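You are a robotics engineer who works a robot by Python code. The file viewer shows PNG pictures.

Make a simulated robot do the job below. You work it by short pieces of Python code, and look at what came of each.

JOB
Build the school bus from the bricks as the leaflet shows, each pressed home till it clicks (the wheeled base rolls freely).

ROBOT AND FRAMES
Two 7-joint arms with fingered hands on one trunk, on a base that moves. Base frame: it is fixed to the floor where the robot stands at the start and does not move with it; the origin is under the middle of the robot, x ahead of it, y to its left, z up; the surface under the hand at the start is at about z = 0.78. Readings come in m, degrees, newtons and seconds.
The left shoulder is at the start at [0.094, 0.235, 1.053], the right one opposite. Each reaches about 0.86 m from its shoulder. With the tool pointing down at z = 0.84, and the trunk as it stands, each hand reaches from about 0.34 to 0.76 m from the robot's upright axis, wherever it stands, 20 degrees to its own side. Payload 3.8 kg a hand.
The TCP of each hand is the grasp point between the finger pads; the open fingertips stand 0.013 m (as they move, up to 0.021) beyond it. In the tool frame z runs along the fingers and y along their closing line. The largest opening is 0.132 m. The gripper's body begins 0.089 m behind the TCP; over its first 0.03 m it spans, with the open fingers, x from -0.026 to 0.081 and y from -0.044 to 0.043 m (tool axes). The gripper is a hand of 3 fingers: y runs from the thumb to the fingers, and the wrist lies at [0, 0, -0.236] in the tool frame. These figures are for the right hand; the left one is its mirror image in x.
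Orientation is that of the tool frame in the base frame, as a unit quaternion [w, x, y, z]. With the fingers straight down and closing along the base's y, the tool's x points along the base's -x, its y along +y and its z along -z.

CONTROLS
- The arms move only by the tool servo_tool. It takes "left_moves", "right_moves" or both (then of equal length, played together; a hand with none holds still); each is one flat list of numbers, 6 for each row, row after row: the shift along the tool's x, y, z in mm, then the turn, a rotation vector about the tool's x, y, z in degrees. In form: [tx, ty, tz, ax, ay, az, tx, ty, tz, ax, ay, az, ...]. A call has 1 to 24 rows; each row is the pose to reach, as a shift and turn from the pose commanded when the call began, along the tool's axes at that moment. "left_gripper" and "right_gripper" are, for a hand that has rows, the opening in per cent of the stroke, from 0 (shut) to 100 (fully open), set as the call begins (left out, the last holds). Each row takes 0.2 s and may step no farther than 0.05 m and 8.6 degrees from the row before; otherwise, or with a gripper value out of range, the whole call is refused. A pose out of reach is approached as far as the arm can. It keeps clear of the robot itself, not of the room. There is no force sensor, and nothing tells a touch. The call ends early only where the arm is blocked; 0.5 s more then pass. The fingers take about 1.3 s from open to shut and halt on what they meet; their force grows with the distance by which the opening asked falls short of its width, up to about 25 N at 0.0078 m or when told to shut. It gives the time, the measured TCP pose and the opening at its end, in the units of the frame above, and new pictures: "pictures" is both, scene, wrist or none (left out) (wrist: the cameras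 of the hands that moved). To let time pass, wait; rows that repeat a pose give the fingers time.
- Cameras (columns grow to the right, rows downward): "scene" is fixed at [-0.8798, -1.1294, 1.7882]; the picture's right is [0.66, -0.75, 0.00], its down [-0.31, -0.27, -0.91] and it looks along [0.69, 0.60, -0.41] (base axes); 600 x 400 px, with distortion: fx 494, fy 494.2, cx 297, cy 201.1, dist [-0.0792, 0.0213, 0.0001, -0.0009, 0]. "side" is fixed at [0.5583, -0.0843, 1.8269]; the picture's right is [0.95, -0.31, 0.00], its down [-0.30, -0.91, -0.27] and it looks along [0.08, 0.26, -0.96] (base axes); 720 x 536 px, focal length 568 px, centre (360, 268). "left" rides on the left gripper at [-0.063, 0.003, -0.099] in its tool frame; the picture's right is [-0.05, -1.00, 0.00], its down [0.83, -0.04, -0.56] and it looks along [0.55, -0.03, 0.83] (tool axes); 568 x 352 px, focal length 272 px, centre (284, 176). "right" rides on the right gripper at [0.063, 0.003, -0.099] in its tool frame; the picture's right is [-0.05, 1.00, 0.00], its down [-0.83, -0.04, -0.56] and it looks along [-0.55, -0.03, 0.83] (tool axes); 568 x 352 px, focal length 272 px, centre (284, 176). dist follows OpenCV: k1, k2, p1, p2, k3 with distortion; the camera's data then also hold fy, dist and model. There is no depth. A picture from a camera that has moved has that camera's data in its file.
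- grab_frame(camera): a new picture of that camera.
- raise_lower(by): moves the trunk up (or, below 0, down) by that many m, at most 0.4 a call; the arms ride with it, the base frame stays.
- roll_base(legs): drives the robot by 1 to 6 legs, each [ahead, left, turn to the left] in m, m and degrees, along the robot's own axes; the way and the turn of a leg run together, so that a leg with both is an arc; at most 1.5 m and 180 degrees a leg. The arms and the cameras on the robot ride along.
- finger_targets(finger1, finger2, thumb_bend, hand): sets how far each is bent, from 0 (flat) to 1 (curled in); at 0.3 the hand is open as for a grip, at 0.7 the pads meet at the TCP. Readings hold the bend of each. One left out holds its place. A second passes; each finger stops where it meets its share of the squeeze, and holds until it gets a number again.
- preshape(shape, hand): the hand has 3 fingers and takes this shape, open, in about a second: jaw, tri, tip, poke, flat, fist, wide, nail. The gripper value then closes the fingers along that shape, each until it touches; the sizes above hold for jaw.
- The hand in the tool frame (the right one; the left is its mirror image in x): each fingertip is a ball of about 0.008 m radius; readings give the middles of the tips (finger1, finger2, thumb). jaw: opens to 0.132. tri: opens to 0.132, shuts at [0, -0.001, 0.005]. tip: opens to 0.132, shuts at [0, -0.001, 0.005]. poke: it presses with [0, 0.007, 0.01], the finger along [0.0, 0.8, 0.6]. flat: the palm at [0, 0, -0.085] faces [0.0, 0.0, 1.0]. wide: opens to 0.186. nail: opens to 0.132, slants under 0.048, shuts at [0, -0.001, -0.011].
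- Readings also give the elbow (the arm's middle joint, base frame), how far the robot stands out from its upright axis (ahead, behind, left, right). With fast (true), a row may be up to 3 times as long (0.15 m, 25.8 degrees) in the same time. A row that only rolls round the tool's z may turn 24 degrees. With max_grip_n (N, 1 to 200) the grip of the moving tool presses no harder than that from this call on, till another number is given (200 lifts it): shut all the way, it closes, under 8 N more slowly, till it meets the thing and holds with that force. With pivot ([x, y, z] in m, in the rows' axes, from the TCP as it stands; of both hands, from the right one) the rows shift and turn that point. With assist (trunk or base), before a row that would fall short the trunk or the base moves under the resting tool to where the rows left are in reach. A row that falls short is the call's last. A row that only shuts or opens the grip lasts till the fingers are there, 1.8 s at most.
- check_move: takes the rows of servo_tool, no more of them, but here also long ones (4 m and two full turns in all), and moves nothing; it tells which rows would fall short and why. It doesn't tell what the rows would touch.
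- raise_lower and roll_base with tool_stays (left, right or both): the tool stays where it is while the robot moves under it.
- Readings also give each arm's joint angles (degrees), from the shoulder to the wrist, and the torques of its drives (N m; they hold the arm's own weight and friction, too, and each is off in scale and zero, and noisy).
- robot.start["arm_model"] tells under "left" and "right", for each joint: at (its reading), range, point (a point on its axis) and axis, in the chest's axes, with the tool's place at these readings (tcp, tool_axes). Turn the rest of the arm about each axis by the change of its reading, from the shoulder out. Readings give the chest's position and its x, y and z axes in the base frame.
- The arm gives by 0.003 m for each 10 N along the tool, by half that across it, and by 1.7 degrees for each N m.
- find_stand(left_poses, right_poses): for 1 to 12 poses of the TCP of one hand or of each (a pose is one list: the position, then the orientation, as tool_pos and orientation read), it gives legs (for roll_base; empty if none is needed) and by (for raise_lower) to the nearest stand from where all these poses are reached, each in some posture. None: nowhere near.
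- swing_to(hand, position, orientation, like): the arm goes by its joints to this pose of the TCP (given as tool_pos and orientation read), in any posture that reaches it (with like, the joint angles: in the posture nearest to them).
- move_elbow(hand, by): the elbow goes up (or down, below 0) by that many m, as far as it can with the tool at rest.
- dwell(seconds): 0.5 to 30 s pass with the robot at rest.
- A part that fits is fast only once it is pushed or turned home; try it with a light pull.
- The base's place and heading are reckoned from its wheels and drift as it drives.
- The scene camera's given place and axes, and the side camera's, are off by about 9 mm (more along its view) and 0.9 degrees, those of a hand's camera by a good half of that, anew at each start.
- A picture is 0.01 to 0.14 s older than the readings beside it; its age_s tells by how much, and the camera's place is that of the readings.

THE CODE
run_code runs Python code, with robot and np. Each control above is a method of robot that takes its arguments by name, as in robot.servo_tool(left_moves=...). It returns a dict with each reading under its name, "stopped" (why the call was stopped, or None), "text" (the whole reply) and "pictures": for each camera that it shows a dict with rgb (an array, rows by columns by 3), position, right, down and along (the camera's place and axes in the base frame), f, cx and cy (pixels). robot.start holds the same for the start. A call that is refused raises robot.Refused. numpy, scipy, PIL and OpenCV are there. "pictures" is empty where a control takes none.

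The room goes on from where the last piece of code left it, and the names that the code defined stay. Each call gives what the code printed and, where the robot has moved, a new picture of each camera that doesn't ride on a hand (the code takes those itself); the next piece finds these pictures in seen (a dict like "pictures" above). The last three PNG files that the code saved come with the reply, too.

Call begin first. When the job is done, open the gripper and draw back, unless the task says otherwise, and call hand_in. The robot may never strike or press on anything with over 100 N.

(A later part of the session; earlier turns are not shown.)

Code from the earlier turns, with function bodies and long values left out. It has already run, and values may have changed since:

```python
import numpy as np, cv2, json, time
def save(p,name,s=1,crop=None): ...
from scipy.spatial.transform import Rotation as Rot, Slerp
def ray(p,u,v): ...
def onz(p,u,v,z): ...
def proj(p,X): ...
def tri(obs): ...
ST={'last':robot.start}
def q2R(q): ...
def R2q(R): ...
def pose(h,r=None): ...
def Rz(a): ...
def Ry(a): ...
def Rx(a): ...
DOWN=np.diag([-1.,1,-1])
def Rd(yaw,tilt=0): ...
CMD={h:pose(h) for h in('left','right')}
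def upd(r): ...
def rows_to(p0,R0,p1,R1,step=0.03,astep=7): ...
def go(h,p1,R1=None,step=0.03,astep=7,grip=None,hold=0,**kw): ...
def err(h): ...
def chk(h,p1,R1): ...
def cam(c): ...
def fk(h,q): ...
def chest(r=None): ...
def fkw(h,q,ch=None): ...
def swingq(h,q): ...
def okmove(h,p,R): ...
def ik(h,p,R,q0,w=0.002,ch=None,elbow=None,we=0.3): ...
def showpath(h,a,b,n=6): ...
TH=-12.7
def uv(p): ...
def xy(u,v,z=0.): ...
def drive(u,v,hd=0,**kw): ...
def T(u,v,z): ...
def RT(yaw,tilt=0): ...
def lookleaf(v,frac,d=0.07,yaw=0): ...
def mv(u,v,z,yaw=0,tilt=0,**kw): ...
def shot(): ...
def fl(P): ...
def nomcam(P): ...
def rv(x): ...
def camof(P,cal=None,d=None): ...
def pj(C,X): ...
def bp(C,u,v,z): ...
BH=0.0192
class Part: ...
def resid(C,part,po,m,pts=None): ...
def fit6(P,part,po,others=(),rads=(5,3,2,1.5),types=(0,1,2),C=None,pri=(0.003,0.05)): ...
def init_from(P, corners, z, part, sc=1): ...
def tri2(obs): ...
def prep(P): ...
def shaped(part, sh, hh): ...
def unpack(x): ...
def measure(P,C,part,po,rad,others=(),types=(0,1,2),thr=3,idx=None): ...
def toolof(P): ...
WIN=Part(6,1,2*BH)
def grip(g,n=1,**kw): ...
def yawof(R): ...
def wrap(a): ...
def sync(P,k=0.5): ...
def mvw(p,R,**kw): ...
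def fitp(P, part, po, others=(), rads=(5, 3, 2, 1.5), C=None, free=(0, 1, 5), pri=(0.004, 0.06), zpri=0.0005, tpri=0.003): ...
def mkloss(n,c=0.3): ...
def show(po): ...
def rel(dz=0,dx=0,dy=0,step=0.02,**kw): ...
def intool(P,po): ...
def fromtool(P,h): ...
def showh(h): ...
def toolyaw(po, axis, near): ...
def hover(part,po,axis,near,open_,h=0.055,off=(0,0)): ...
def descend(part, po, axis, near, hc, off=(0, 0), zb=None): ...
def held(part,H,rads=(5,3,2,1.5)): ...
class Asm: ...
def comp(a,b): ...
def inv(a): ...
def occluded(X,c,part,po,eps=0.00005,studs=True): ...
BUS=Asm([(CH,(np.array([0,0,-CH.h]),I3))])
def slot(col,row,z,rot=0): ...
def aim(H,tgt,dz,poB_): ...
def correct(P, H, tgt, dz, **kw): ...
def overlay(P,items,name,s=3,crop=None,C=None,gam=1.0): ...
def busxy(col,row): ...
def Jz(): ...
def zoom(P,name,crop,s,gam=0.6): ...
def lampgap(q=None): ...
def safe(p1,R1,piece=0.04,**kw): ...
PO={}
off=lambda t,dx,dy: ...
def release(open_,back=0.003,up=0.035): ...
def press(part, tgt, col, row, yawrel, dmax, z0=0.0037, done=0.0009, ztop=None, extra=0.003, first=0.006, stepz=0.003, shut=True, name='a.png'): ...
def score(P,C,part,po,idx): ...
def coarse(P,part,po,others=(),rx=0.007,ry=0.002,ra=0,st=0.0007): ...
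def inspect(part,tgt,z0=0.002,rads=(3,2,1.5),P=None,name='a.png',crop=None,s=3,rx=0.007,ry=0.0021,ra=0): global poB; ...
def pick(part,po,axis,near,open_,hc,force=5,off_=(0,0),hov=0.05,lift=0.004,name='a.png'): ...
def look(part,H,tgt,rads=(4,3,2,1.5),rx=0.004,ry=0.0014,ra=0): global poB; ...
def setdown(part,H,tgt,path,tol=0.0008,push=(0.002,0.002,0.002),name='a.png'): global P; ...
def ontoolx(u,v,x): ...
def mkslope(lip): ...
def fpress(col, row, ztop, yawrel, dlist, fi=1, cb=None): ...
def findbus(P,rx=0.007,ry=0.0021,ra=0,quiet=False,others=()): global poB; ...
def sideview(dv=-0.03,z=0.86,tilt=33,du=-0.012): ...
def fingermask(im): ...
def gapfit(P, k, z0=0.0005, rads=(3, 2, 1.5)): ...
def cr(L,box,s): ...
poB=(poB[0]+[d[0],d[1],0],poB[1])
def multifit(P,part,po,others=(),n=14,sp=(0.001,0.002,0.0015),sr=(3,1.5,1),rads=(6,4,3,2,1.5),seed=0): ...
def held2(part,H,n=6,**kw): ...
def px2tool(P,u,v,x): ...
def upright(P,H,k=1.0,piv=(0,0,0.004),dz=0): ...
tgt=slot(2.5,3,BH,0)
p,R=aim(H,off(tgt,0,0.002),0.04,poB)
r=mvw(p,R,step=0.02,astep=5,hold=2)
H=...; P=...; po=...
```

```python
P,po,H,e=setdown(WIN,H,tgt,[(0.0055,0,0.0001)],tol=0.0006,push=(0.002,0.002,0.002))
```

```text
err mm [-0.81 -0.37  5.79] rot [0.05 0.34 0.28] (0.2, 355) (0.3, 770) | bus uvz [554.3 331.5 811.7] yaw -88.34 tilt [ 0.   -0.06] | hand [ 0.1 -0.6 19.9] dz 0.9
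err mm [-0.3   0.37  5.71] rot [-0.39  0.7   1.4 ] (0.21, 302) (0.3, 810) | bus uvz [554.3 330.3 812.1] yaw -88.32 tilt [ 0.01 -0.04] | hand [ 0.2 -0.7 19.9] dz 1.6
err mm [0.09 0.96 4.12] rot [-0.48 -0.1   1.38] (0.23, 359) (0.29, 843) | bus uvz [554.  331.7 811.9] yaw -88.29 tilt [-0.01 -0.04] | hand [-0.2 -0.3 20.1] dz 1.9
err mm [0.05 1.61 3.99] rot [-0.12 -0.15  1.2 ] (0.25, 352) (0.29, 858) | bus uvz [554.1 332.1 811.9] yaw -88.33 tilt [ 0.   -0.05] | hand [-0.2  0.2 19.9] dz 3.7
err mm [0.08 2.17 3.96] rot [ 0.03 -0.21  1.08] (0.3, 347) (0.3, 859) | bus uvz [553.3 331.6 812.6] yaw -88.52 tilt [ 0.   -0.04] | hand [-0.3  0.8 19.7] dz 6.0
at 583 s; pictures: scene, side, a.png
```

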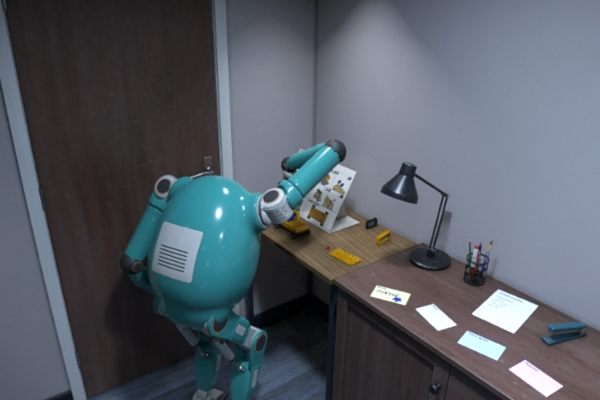

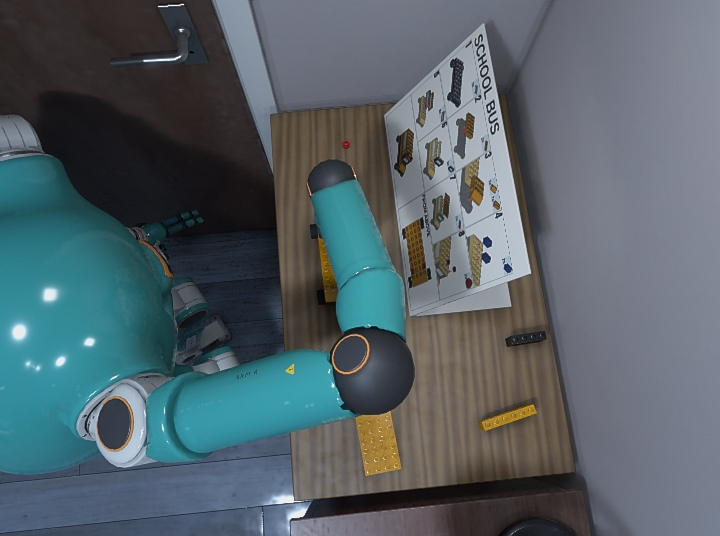

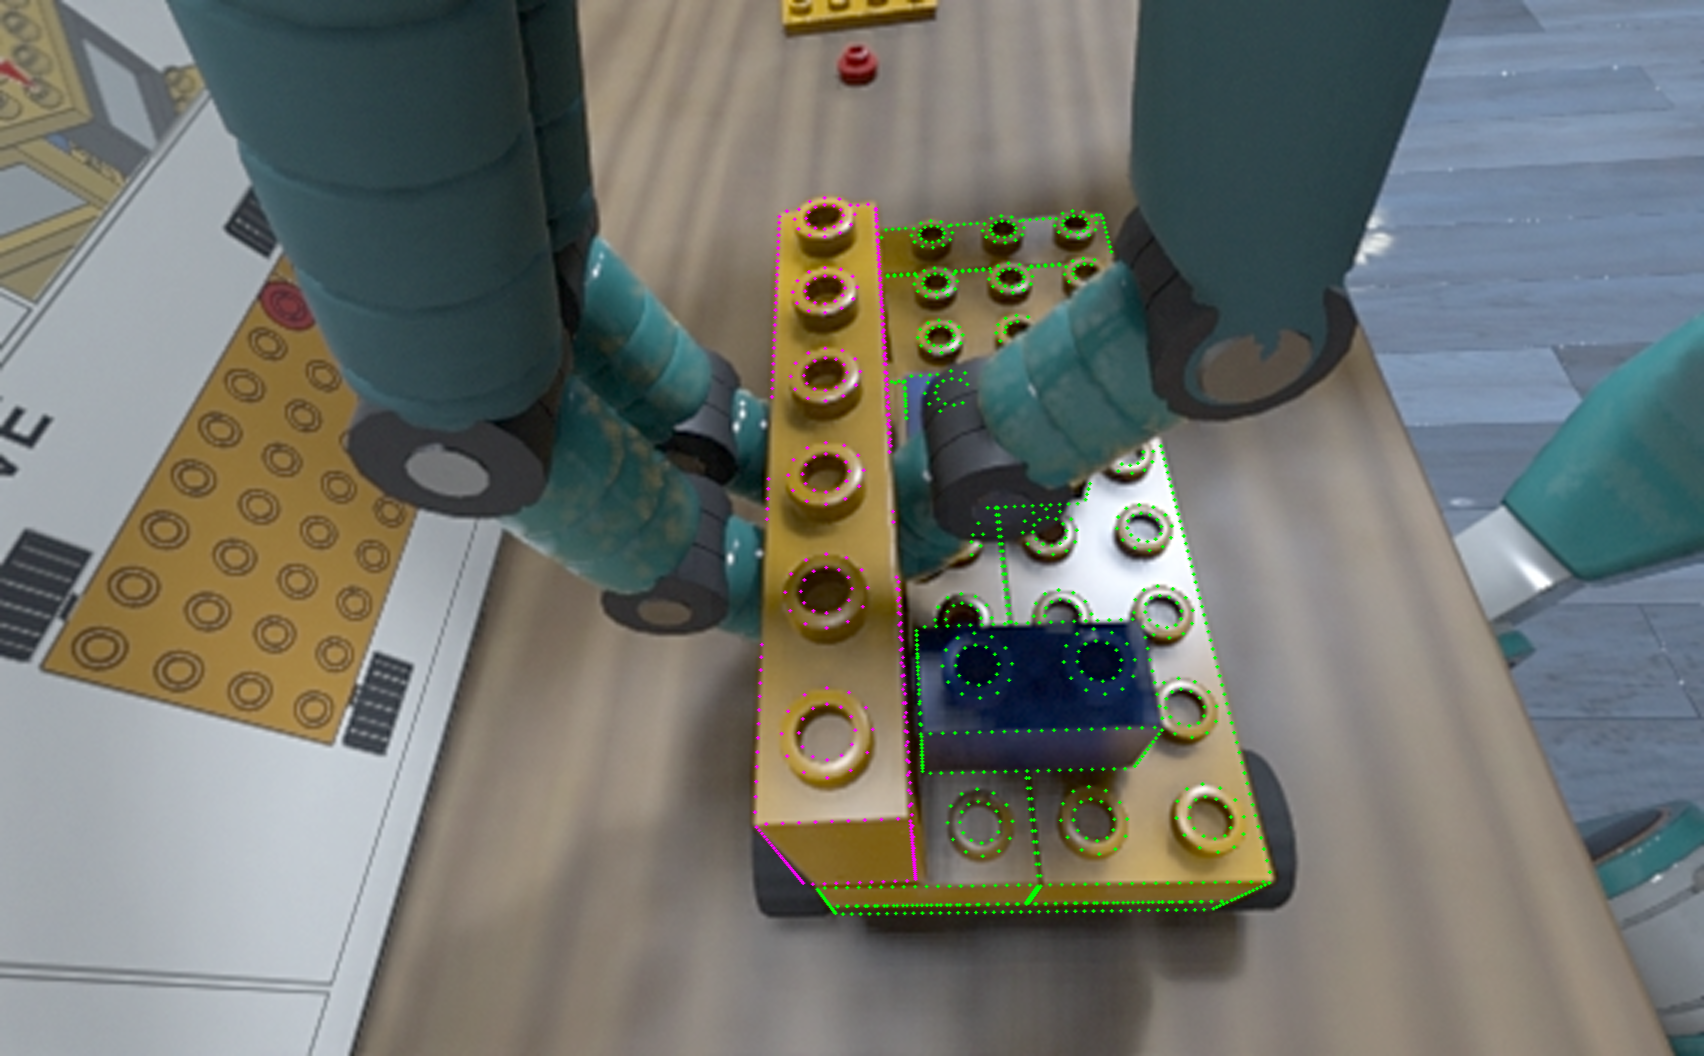

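```python
rel(0.008,step=0.003,hold=2); P,po,H,e=look(WIN,H,tgt); sync(P,0.6)
def okal(e,dx,dy,L,tol):
    w=Rot.from_matrix(e[1]).as_rotvec()
    return np.hypot(e[0][0]-dx,abs(e[0][1]-dy)+abs(w[2])*L)<tol
for k in range(5):
    correct(P,H,off(tgt,0,0.0001),0.0058); P,po,H,e=look(WIN,H,tgt)
    if okal(e,0,0.0001,0.04,0.0007): break
if okal(e,0,0.0001,0.04,0.0009):
    for d in (0.002,0.0015):
        rel(-d,hold=1); P,po,H,e=look(WIN,H,tgt)
overlay(P,[(WIN,po),(BUS,poB)],'a.png',3,gam=0.7)
```

```text
err mm [-0.44  0.75  7.13] rot [-0.86  0.62  1.96] (0.23, 364) (0.32, 826) | bus uvz [554.2 330.6 811.9] yaw -88.29 tilt [ 0.   -0.06] | hand [ 0.1 -0.7 20. ] dz 0.9
err mm [-0.15 -0.47  6.35] rot [-0.18  0.13  0.07] (0.19, 338) (0.31, 805) | bus uvz [554.  331.4 812.1] yaw -88.39 tilt [ 0.01 -0.06] | hand [ 0.3 -0.8 19.9] dz 1.0
err mm [-0.19 -0.43  4.24] rot [-0.27  0.07  0.12] (0.19, 363) (0.31, 800) | bus uvz [554.7 330.9 812.5] yaw -88.39 tilt [ 0.01 -0.05] | hand [ 0.2 -0.8 19.9] dz 1.3
err mm [ 0.01 -0.07  3.52] rot [0.4  0.19 0.04] (0.22, 298) (0.29, 790) | bus uvz [554.2 331.5 810.7] yaw -88.26 tilt [-0.   -0.07] | hand [ 0.2 -0.5 19.8] dz 0.3
at 586 s; pictures: scene, side, a.png
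```

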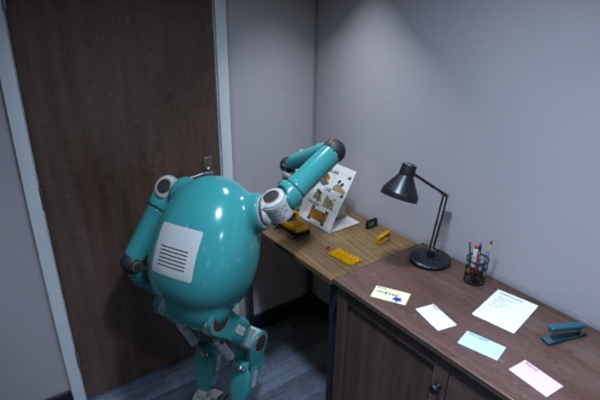

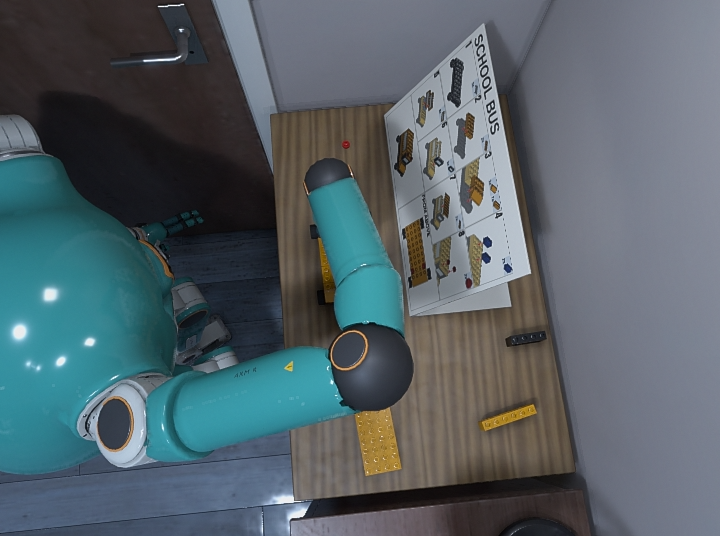

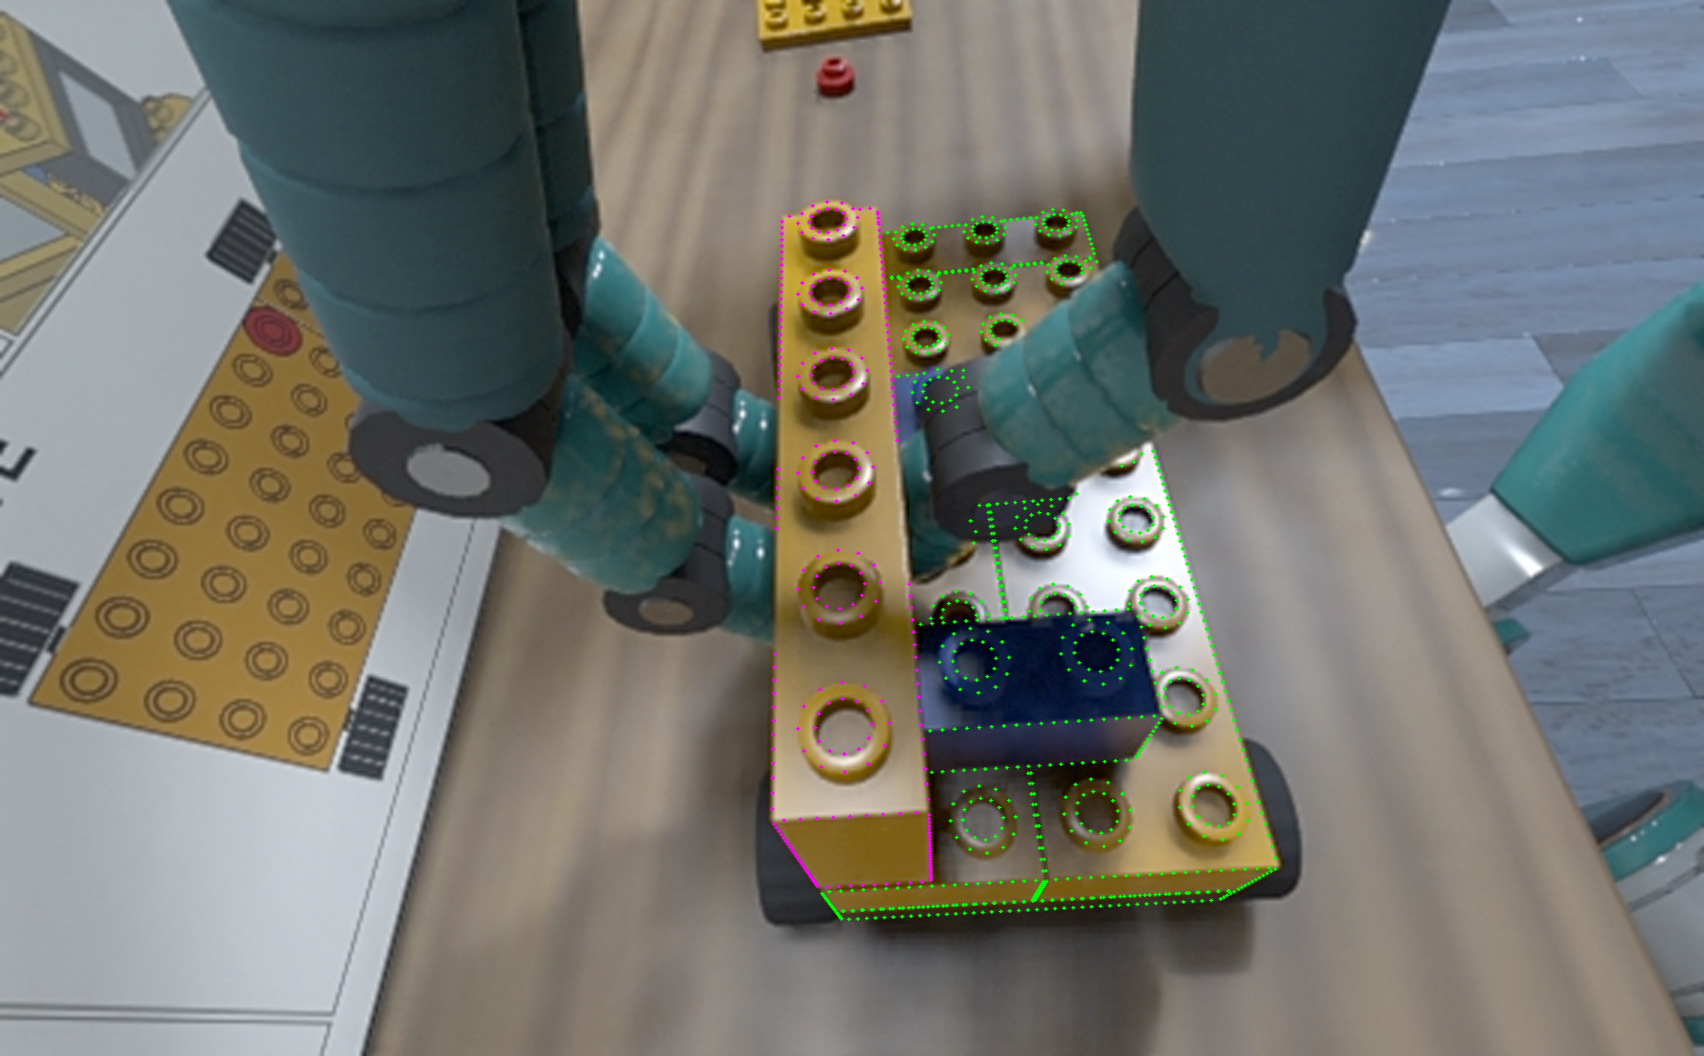

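```python
def pushin(part,H,tgt,dmax=0.013,step=0.0025,done=0.0005,extra=0.002,lat=0.0014):
    global P
    for i in range(12):
        rel(-step,step=0.002,hold=1); P,po,H,e=look(part,H,tgt)
        d=toolof(P)[0][2]-CMD['right'][0][2]
        if np.linalg.norm(e[0][:2])>lat: print('OFF'); break
        if d>dmax-step/2: break
        if e[0][2]<done:
            rel(-min(extra,dmax-d),step=0.002,hold=2); P,po,H,e=look(part,H,tgt); d=toolof(P)[0][2]-CMD['right'][0][2]; break
    overlay(P,[(part,po),(BUS,poB)],'a.png',3,gam=0.7); return P,po,H,e,d
rel(-0.0015,hold=1); grip(0,1,max_grip_n=10); P,po,H,e=look(WIN,H,tgt)
P,po,H,e,d=pushin(WIN,H,tgt,0.013)
```

```text
err mm [0.08 0.12 3.31] rot [-0.51  0.15  0.1 ] (0.24, 348) (0.3, 846) | bus uvz [554.1 331.3 810.7] yaw -88.25 tilt [ 0.   -0.06] | hand [ 0.2 -0.6 19.6] dz 1.4
err mm [-0.07 -0.1   3.29] rot [-0.17  0.28  0.08] (0.21, 359) (0.31, 792) | bus uvz [554.7 332.  811.7] yaw -88.42 tilt [ 0.   -0.07] | hand [ 0.3 -0.7 19.3] dz 4.5
err mm [-0.06 -0.05  3.04] rot [-0.2   0.39  0.1 ] (0.23, 343) (0.29, 800) | bus uvz [554.7 332.4 811.7] yaw -88.41 tilt [ 0.01 -0.07] | hand [ 0.2 -0.7 19.1] dz 6.6
err mm [-0.16 -0.09  0.46] rot [-0.18  0.45  0.07] (0.21, 323) (0.31, 784) | bus uvz [553.9 333.5 811.4] yaw -88.37 tilt [ 0.   -0.07] | hand [ 0.3 -0.7 19. ] dz 6.2
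err mm [-0.09 -0.03  0.21] rot [0.12 0.25 0.05] (0.21, 309) (0.3, 781) | bus uvz [554.  333.8 811.4] yaw -88.31 tilt [ 0.   -0.09] | hand [ 0.3 -0.5 19. ] dz 7.8
at 590 s; pictures: scene, side, a.png
```

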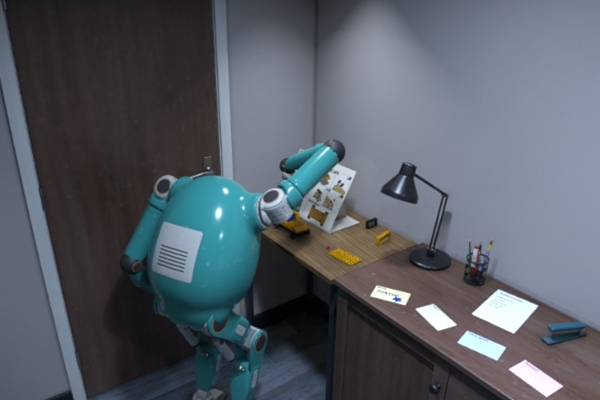

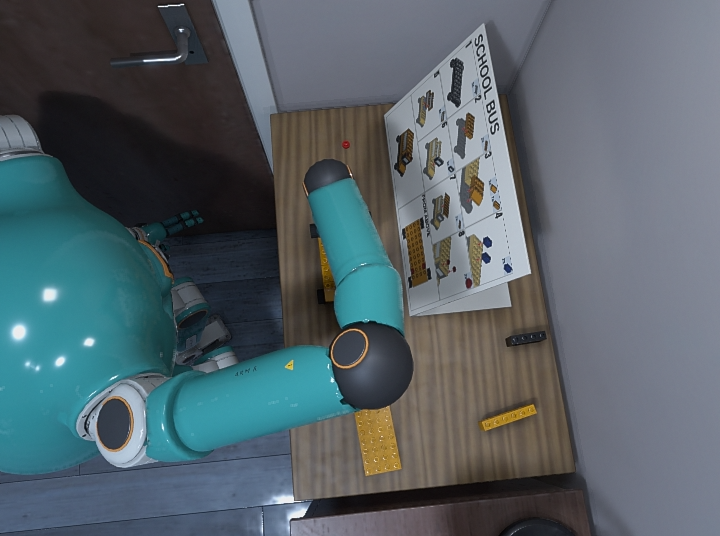

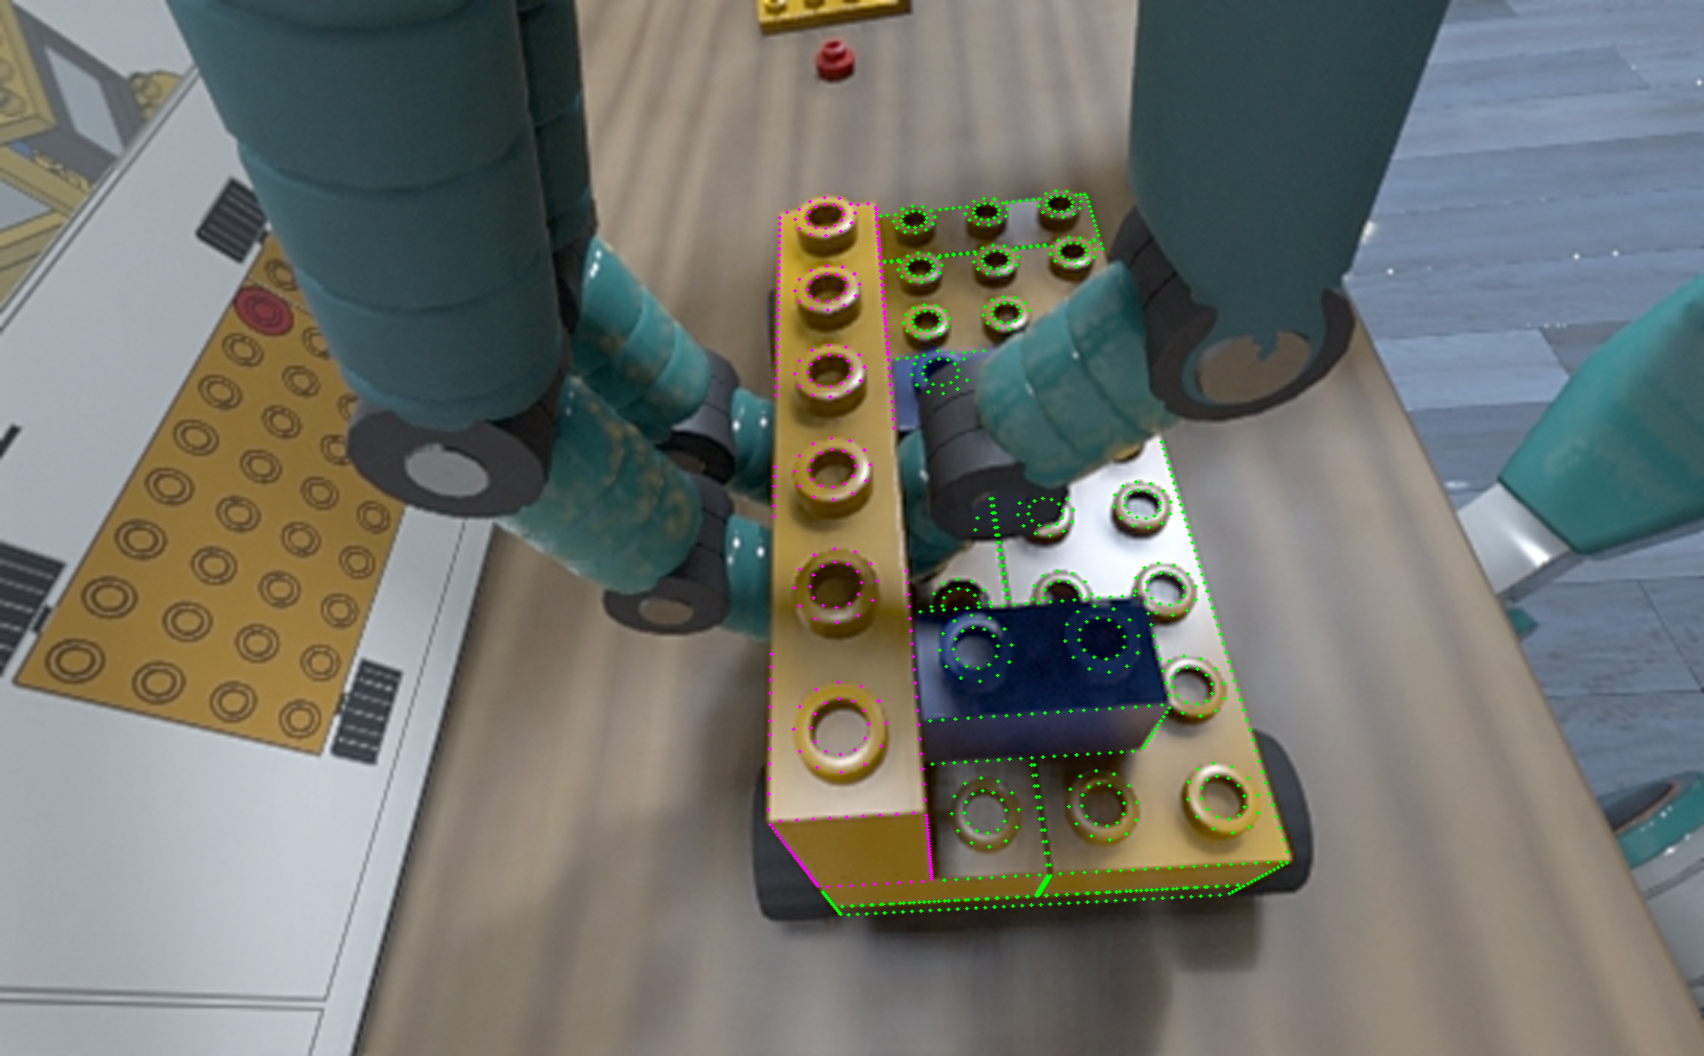

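```python
rel(-0.004,step=0.002,hold=2); P,po,H,e=look(WIN,H,tgt); d=toolof(P)[0][2]-CMD['right'][0][2]
rel(d-0.0005,step=0.003,hold=1); r=grip(10,2); rel(0.003); r=grip(21,2); print(r['right_width'],r['right_fingertips'])
P=shot(); zoom(P,'b.png',None,2,0.7)
rel(0.04,step=0.008,hold=2)
P,po,e=inspect(WIN,tgt,0.0002)
```

```text
err mm [0.01 0.1  0.18] rot [0.26 0.14 0.07] (0.23, 345) (0.32, 798) | bus uvz [554.5 334.5 811.7] yaw -88.33 tilt [ 0.01 -0.08] | hand [ 0.1 -0.3 18.8] dz 11.9
0.025 [[0.0115, 0.0213, 0.0049], [-0.0118, 0.0221, 0.0062], [0.001, -0.0234, 0.004]]
seat mm [-0.31 -0.16  0.34] rot [0.08 0.38 0.13] (0.21, 335) (0.33, 1019) | bus uvz [554.2 331.7 812. ] yaw -88.45 tilt [ 0.01 -0.03] dz 0.5
at 597 s; pictures: scene, side, b.png, a.png
```

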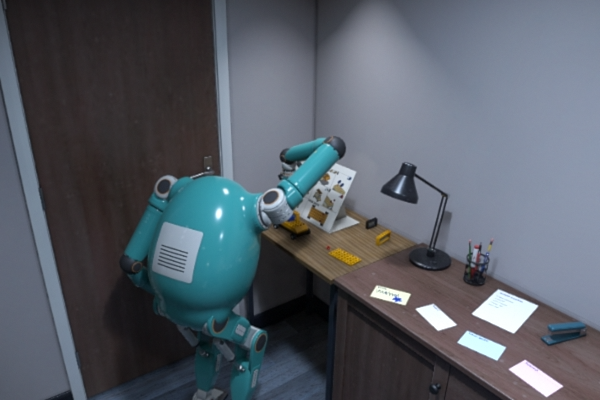

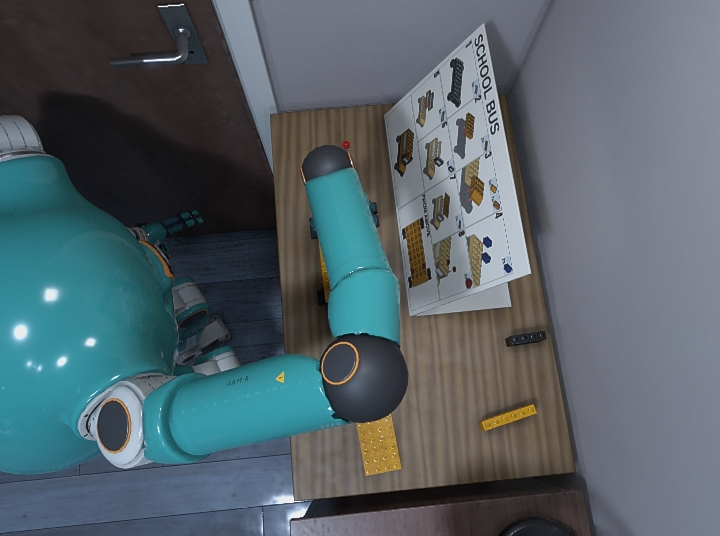

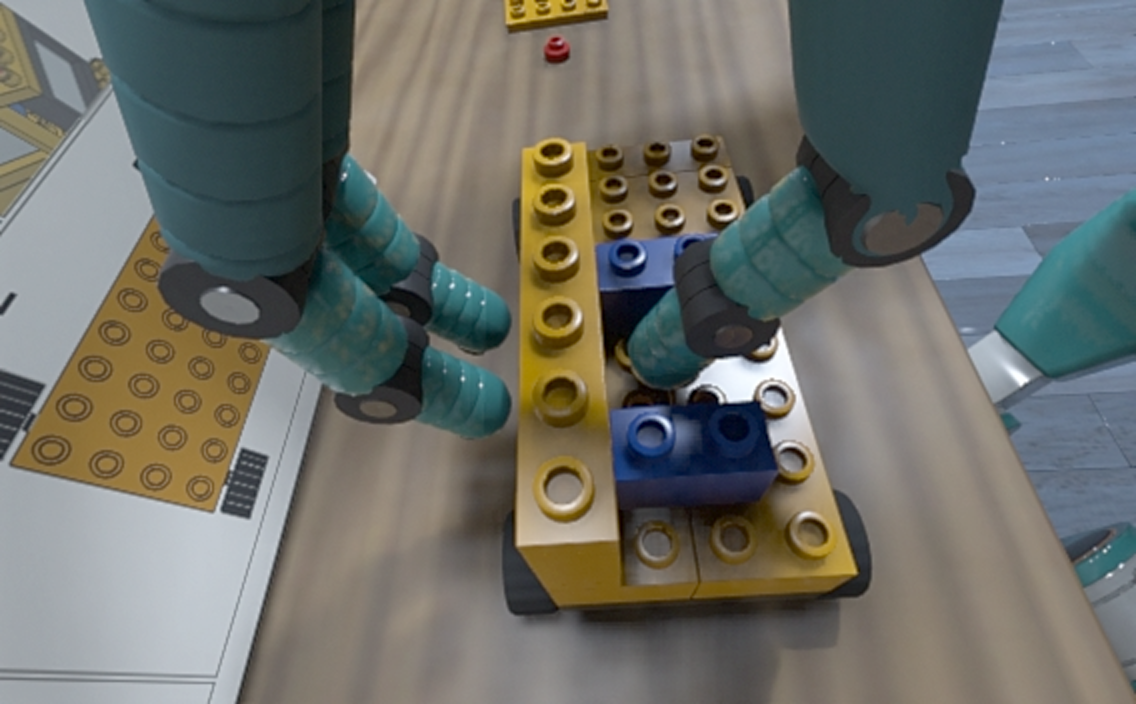

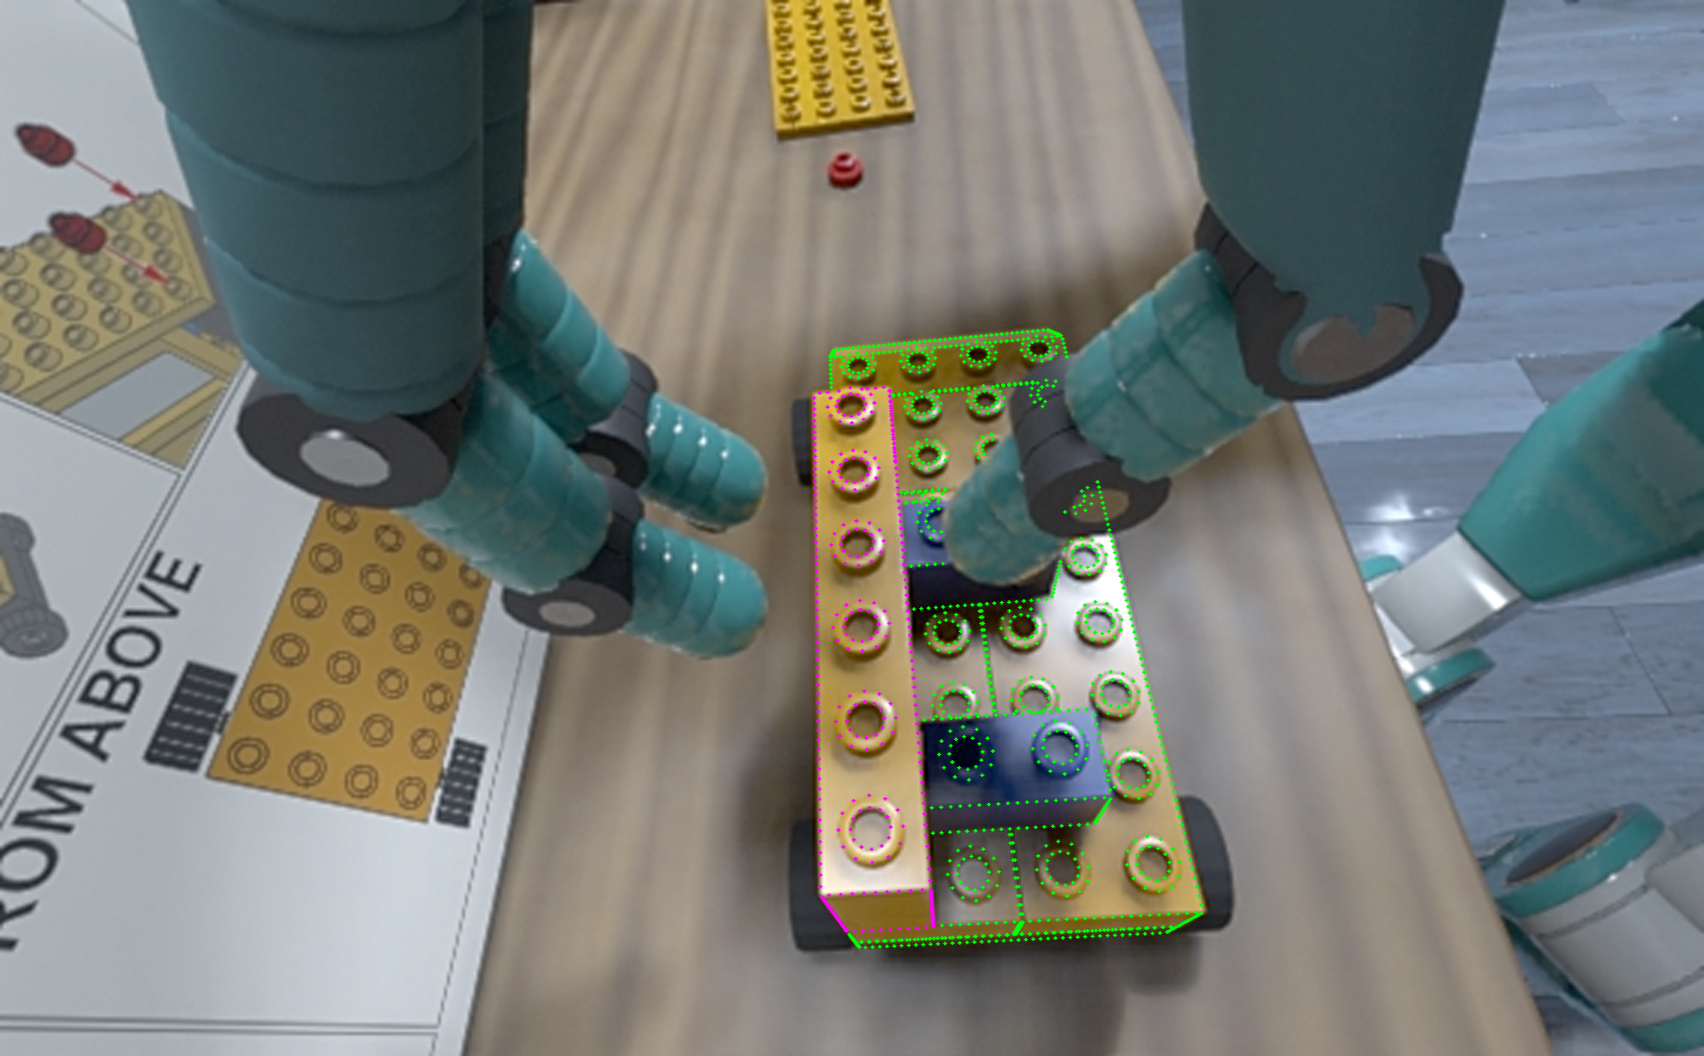

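```python
BUS.add(WIN,tgt); rel(0.02)
b=uv(poB[0]); mv(b[0],b[1]+0.03,0.925,0,0,grip=100)
P=sideview(dv=0.03,z=0.885,tilt=33,du=-0.02); gapfit(P,7)
zoom(P,'a.png',(150,90,420,290),6,0.6); overlay(P,[(BUS,poB)],'b.png',6,(150,90,420,290),gam=0.6)
```

```text
bus uvz [553.9 331.8 811.6] yaw -88.38 tilt [-0.01  0.04] (0.28, 1902)
item 7 gap 0.01 mm tilt [0.01 0.05] 0.27 291
at 603 s; pictures: scene, side, a.png, b.png
```

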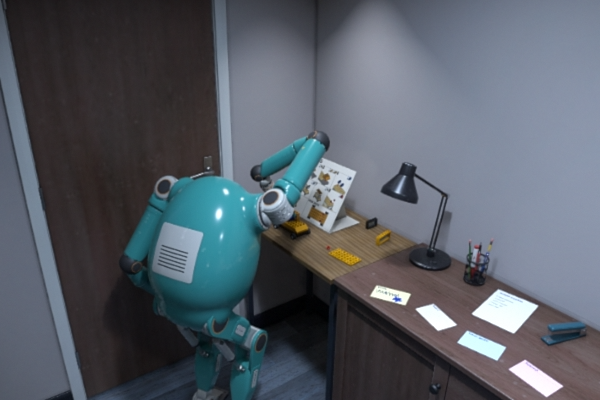

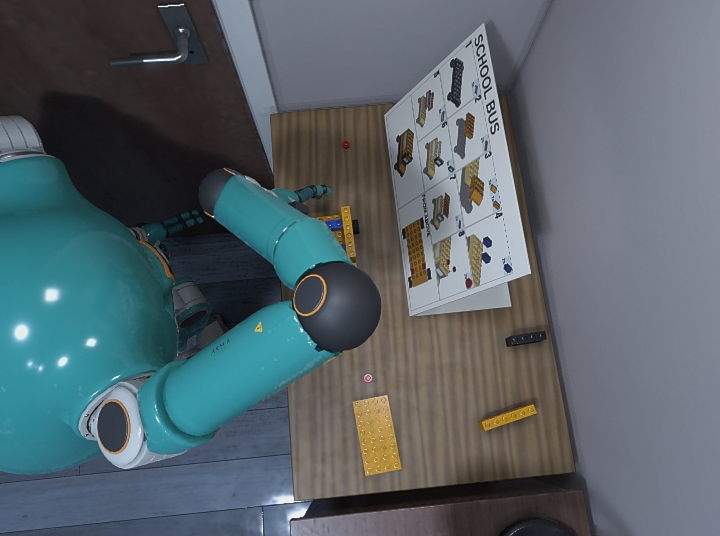

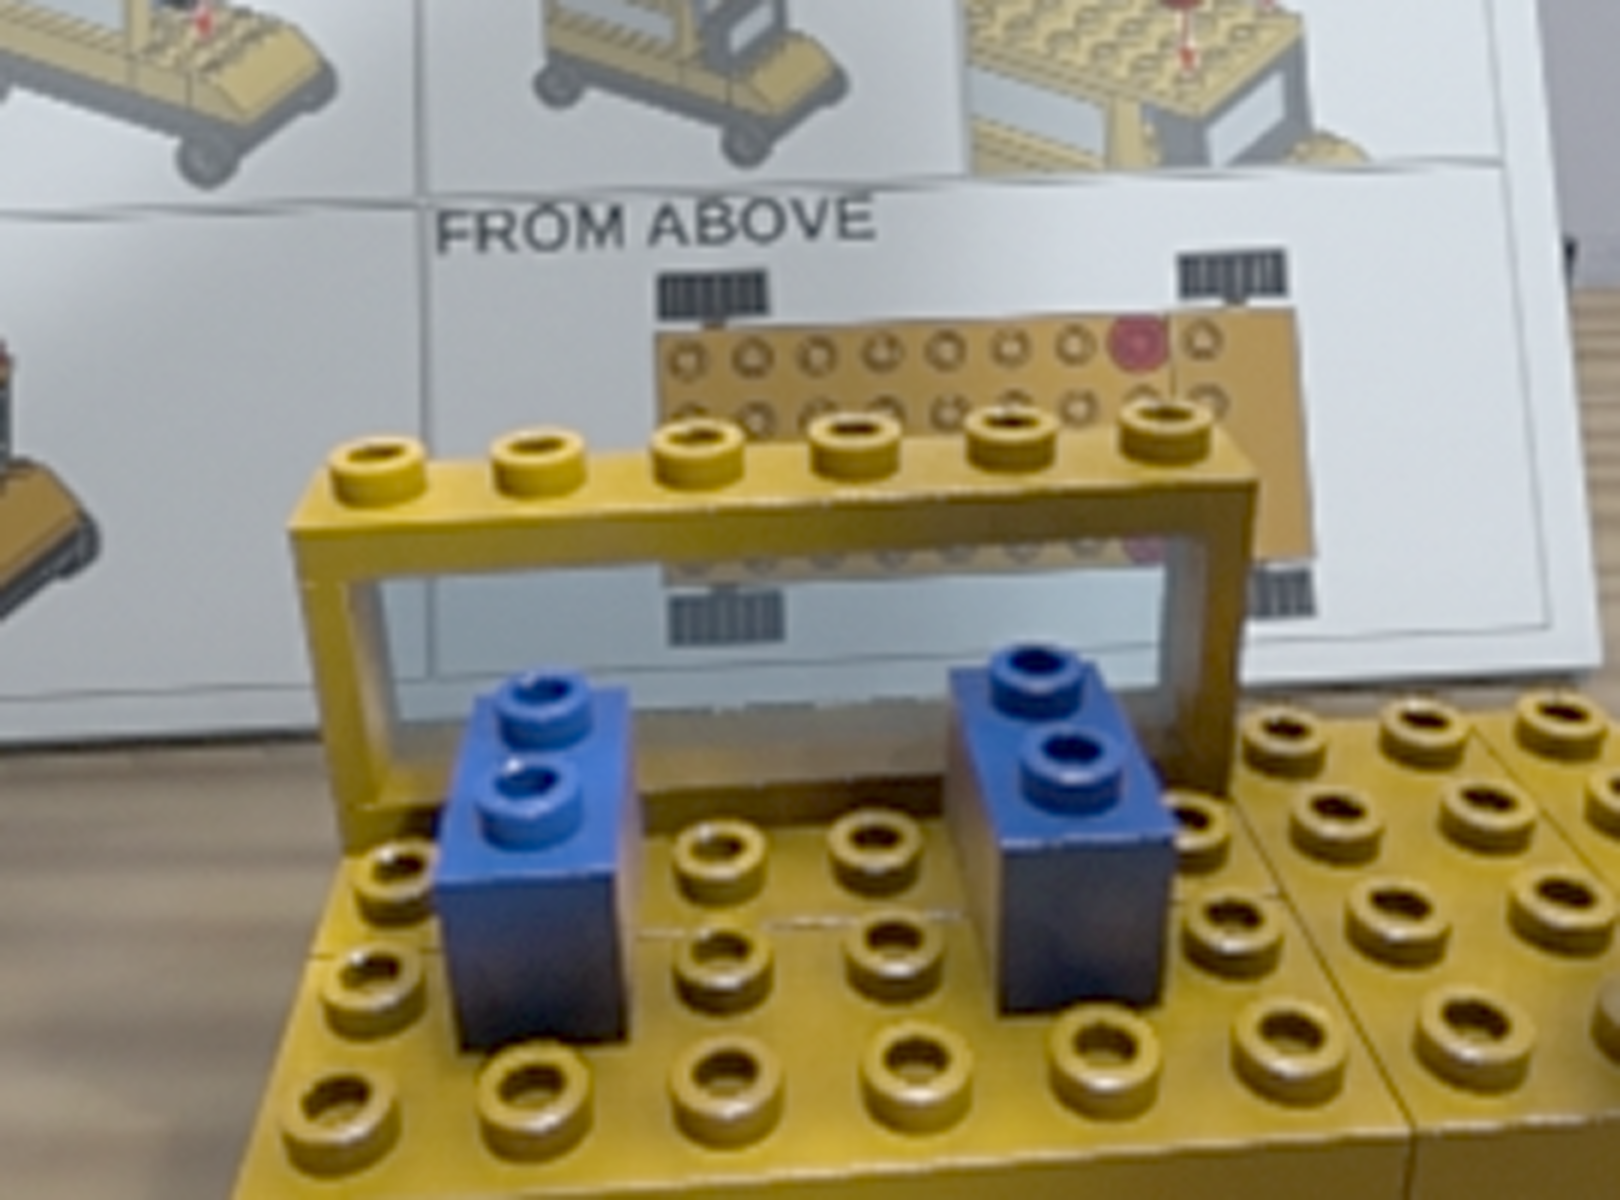

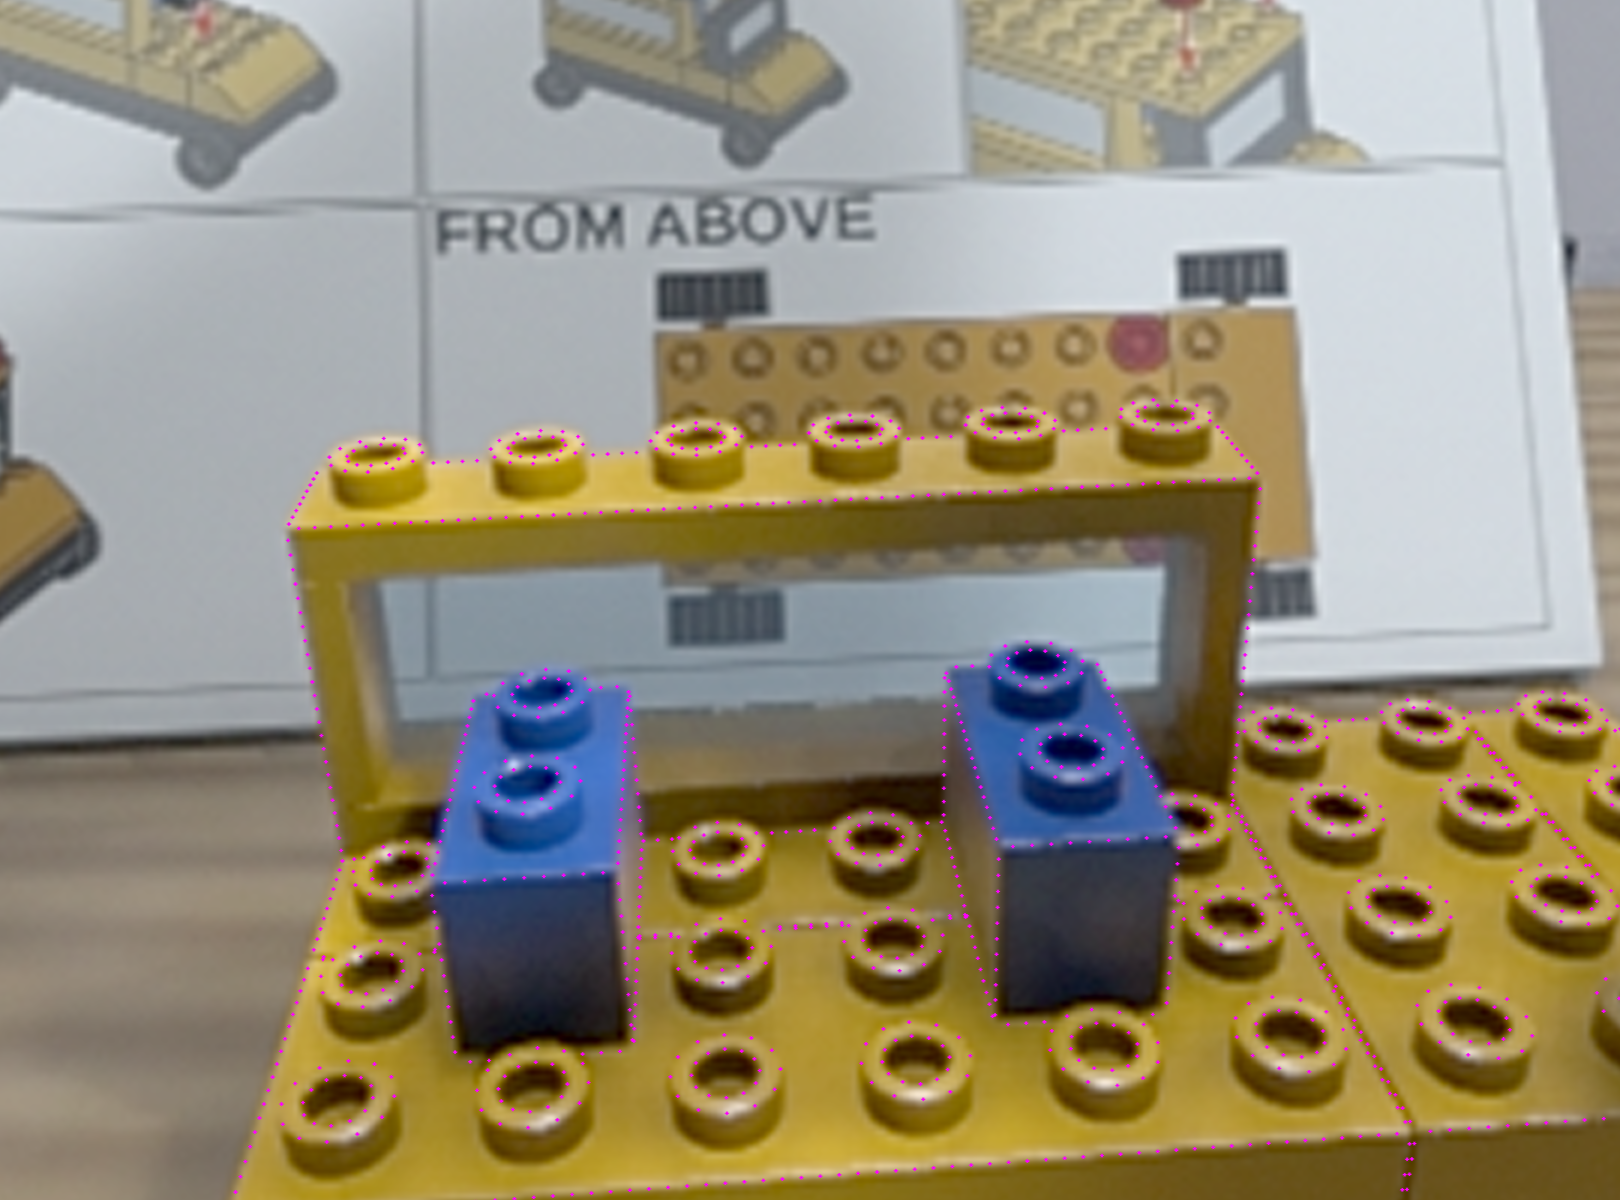

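```python
mv(0.545,0.36,0.93,0,0)
print(show(PO['win2']), uv(ST['last']['right_elbow']), lampgap(), ST['last']['right_joint angles'])
print(okmove('right',T(0.825,0.022,0.90),RT(12.75)), okmove('right',T(0.825,0.022,0.80),RT(12.75)))
```

```text
uvz [825.4  22.1 778.4] yaw 12.75 tilt [-0.24  0.5 ] [0.5839 0.0674 1.2161] 0.178 [144.2, 59.1, -97.4, 111.2, 115.6, -77.9, 12.4]
True True
at 604 s; pictures: scene, side
```

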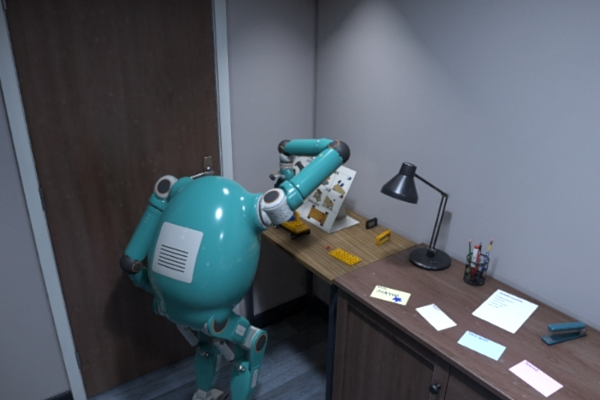

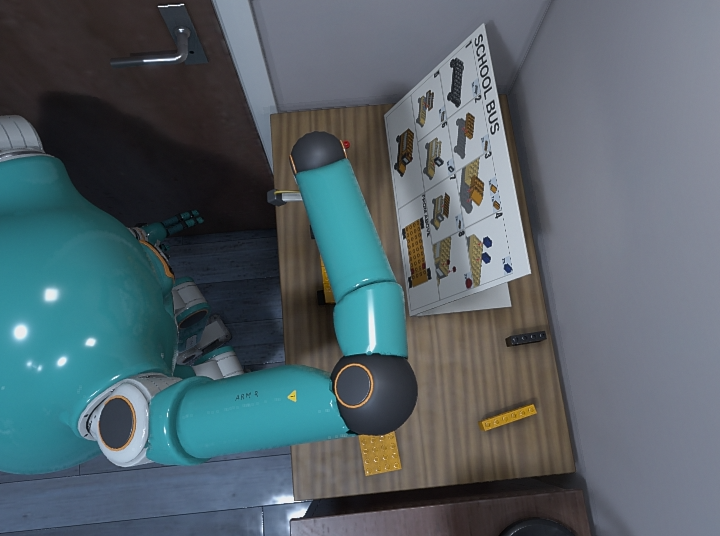

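```python
q=np.array(ST['last']['right_joint angles'])
for w_ in [(0.60,0.27,0.93,0),(0.66,0.18,0.93,5),(0.74,0.09,0.91,10),(0.825,0.022,0.87,12.75),(0.825,0.022,0.80,12.75)]:
    p=T(*w_[:3]); R=RT(w_[3])
    q1,e1=ik('right',p,R,q); q2,e2=ik('right',p,R,q,elbow=T(0.5,0.2,1.4),we=1.0)
    print(w_,'\n  keep',q1.round(0),round(e1,3),uv(fkw('right',q1)[2][3]).round(3),lampgap(q1),'\n  high',q2.round(0),round(e2,3),uv(fkw('right',q2)[2][3]).round(3),lampgap(q2)); q=q1
```

```text
(0.6, 0.27, 0.93, 0) 
  keep [ 143.   76. -100.  116.  113.  -81.    0.] 0.0 [ 0.575 -0.026  1.201] 0.085 
  high [ 168.   68. -134.  115.  125.  -64.  -10.] 0.005 [0.531 0.003 1.281] 0.156
(0.66, 0.18, 0.93, 5) 
  keep [ 140.   90. -102.  112.  110.  -85.  -21.] 0.0 [ 0.55  -0.098  1.18 ] 0.02 
  high [ 168.   83. -138.  111.  118.  -73.  -27.] 0.007 [ 0.528 -0.077  1.241] 0.074
(0.74, 0.09, 0.91, 10) 
  keep [ 135.   96. -105.   98.  107.  -85.  -48.] 0.001 [ 0.536 -0.128  1.161] -0.004 
  high [ 166.   89. -145.   97.  116.  -74.  -52.] 0.006 [ 0.525 -0.107  1.215] 0.039
(0.825, 0.022, 0.87, 12.75) 
  keep [ 126.   91. -106.   74.  110.  -81.  -72.] 0.001 [ 0.558 -0.107  1.144] -0.001 
  high [ 150.   84. -145.   73.  126.  -70.  -78.] 0.004 [ 0.556 -0.077  1.192] 0.039
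(0.825, 0.022, 0.8, 12.75) 
  keep [ 118.   89. -108.   74.  111.  -71.  -72.] 0.0 [ 0.567 -0.102  1.123] -0.0 
  high [ 140.   82. -145.   73.  129.  -60.  -79.] 0.003 [ 0.572 -0.066  1.169] 0.038
at 604 s; pictures: none, as the robot has not moved
```

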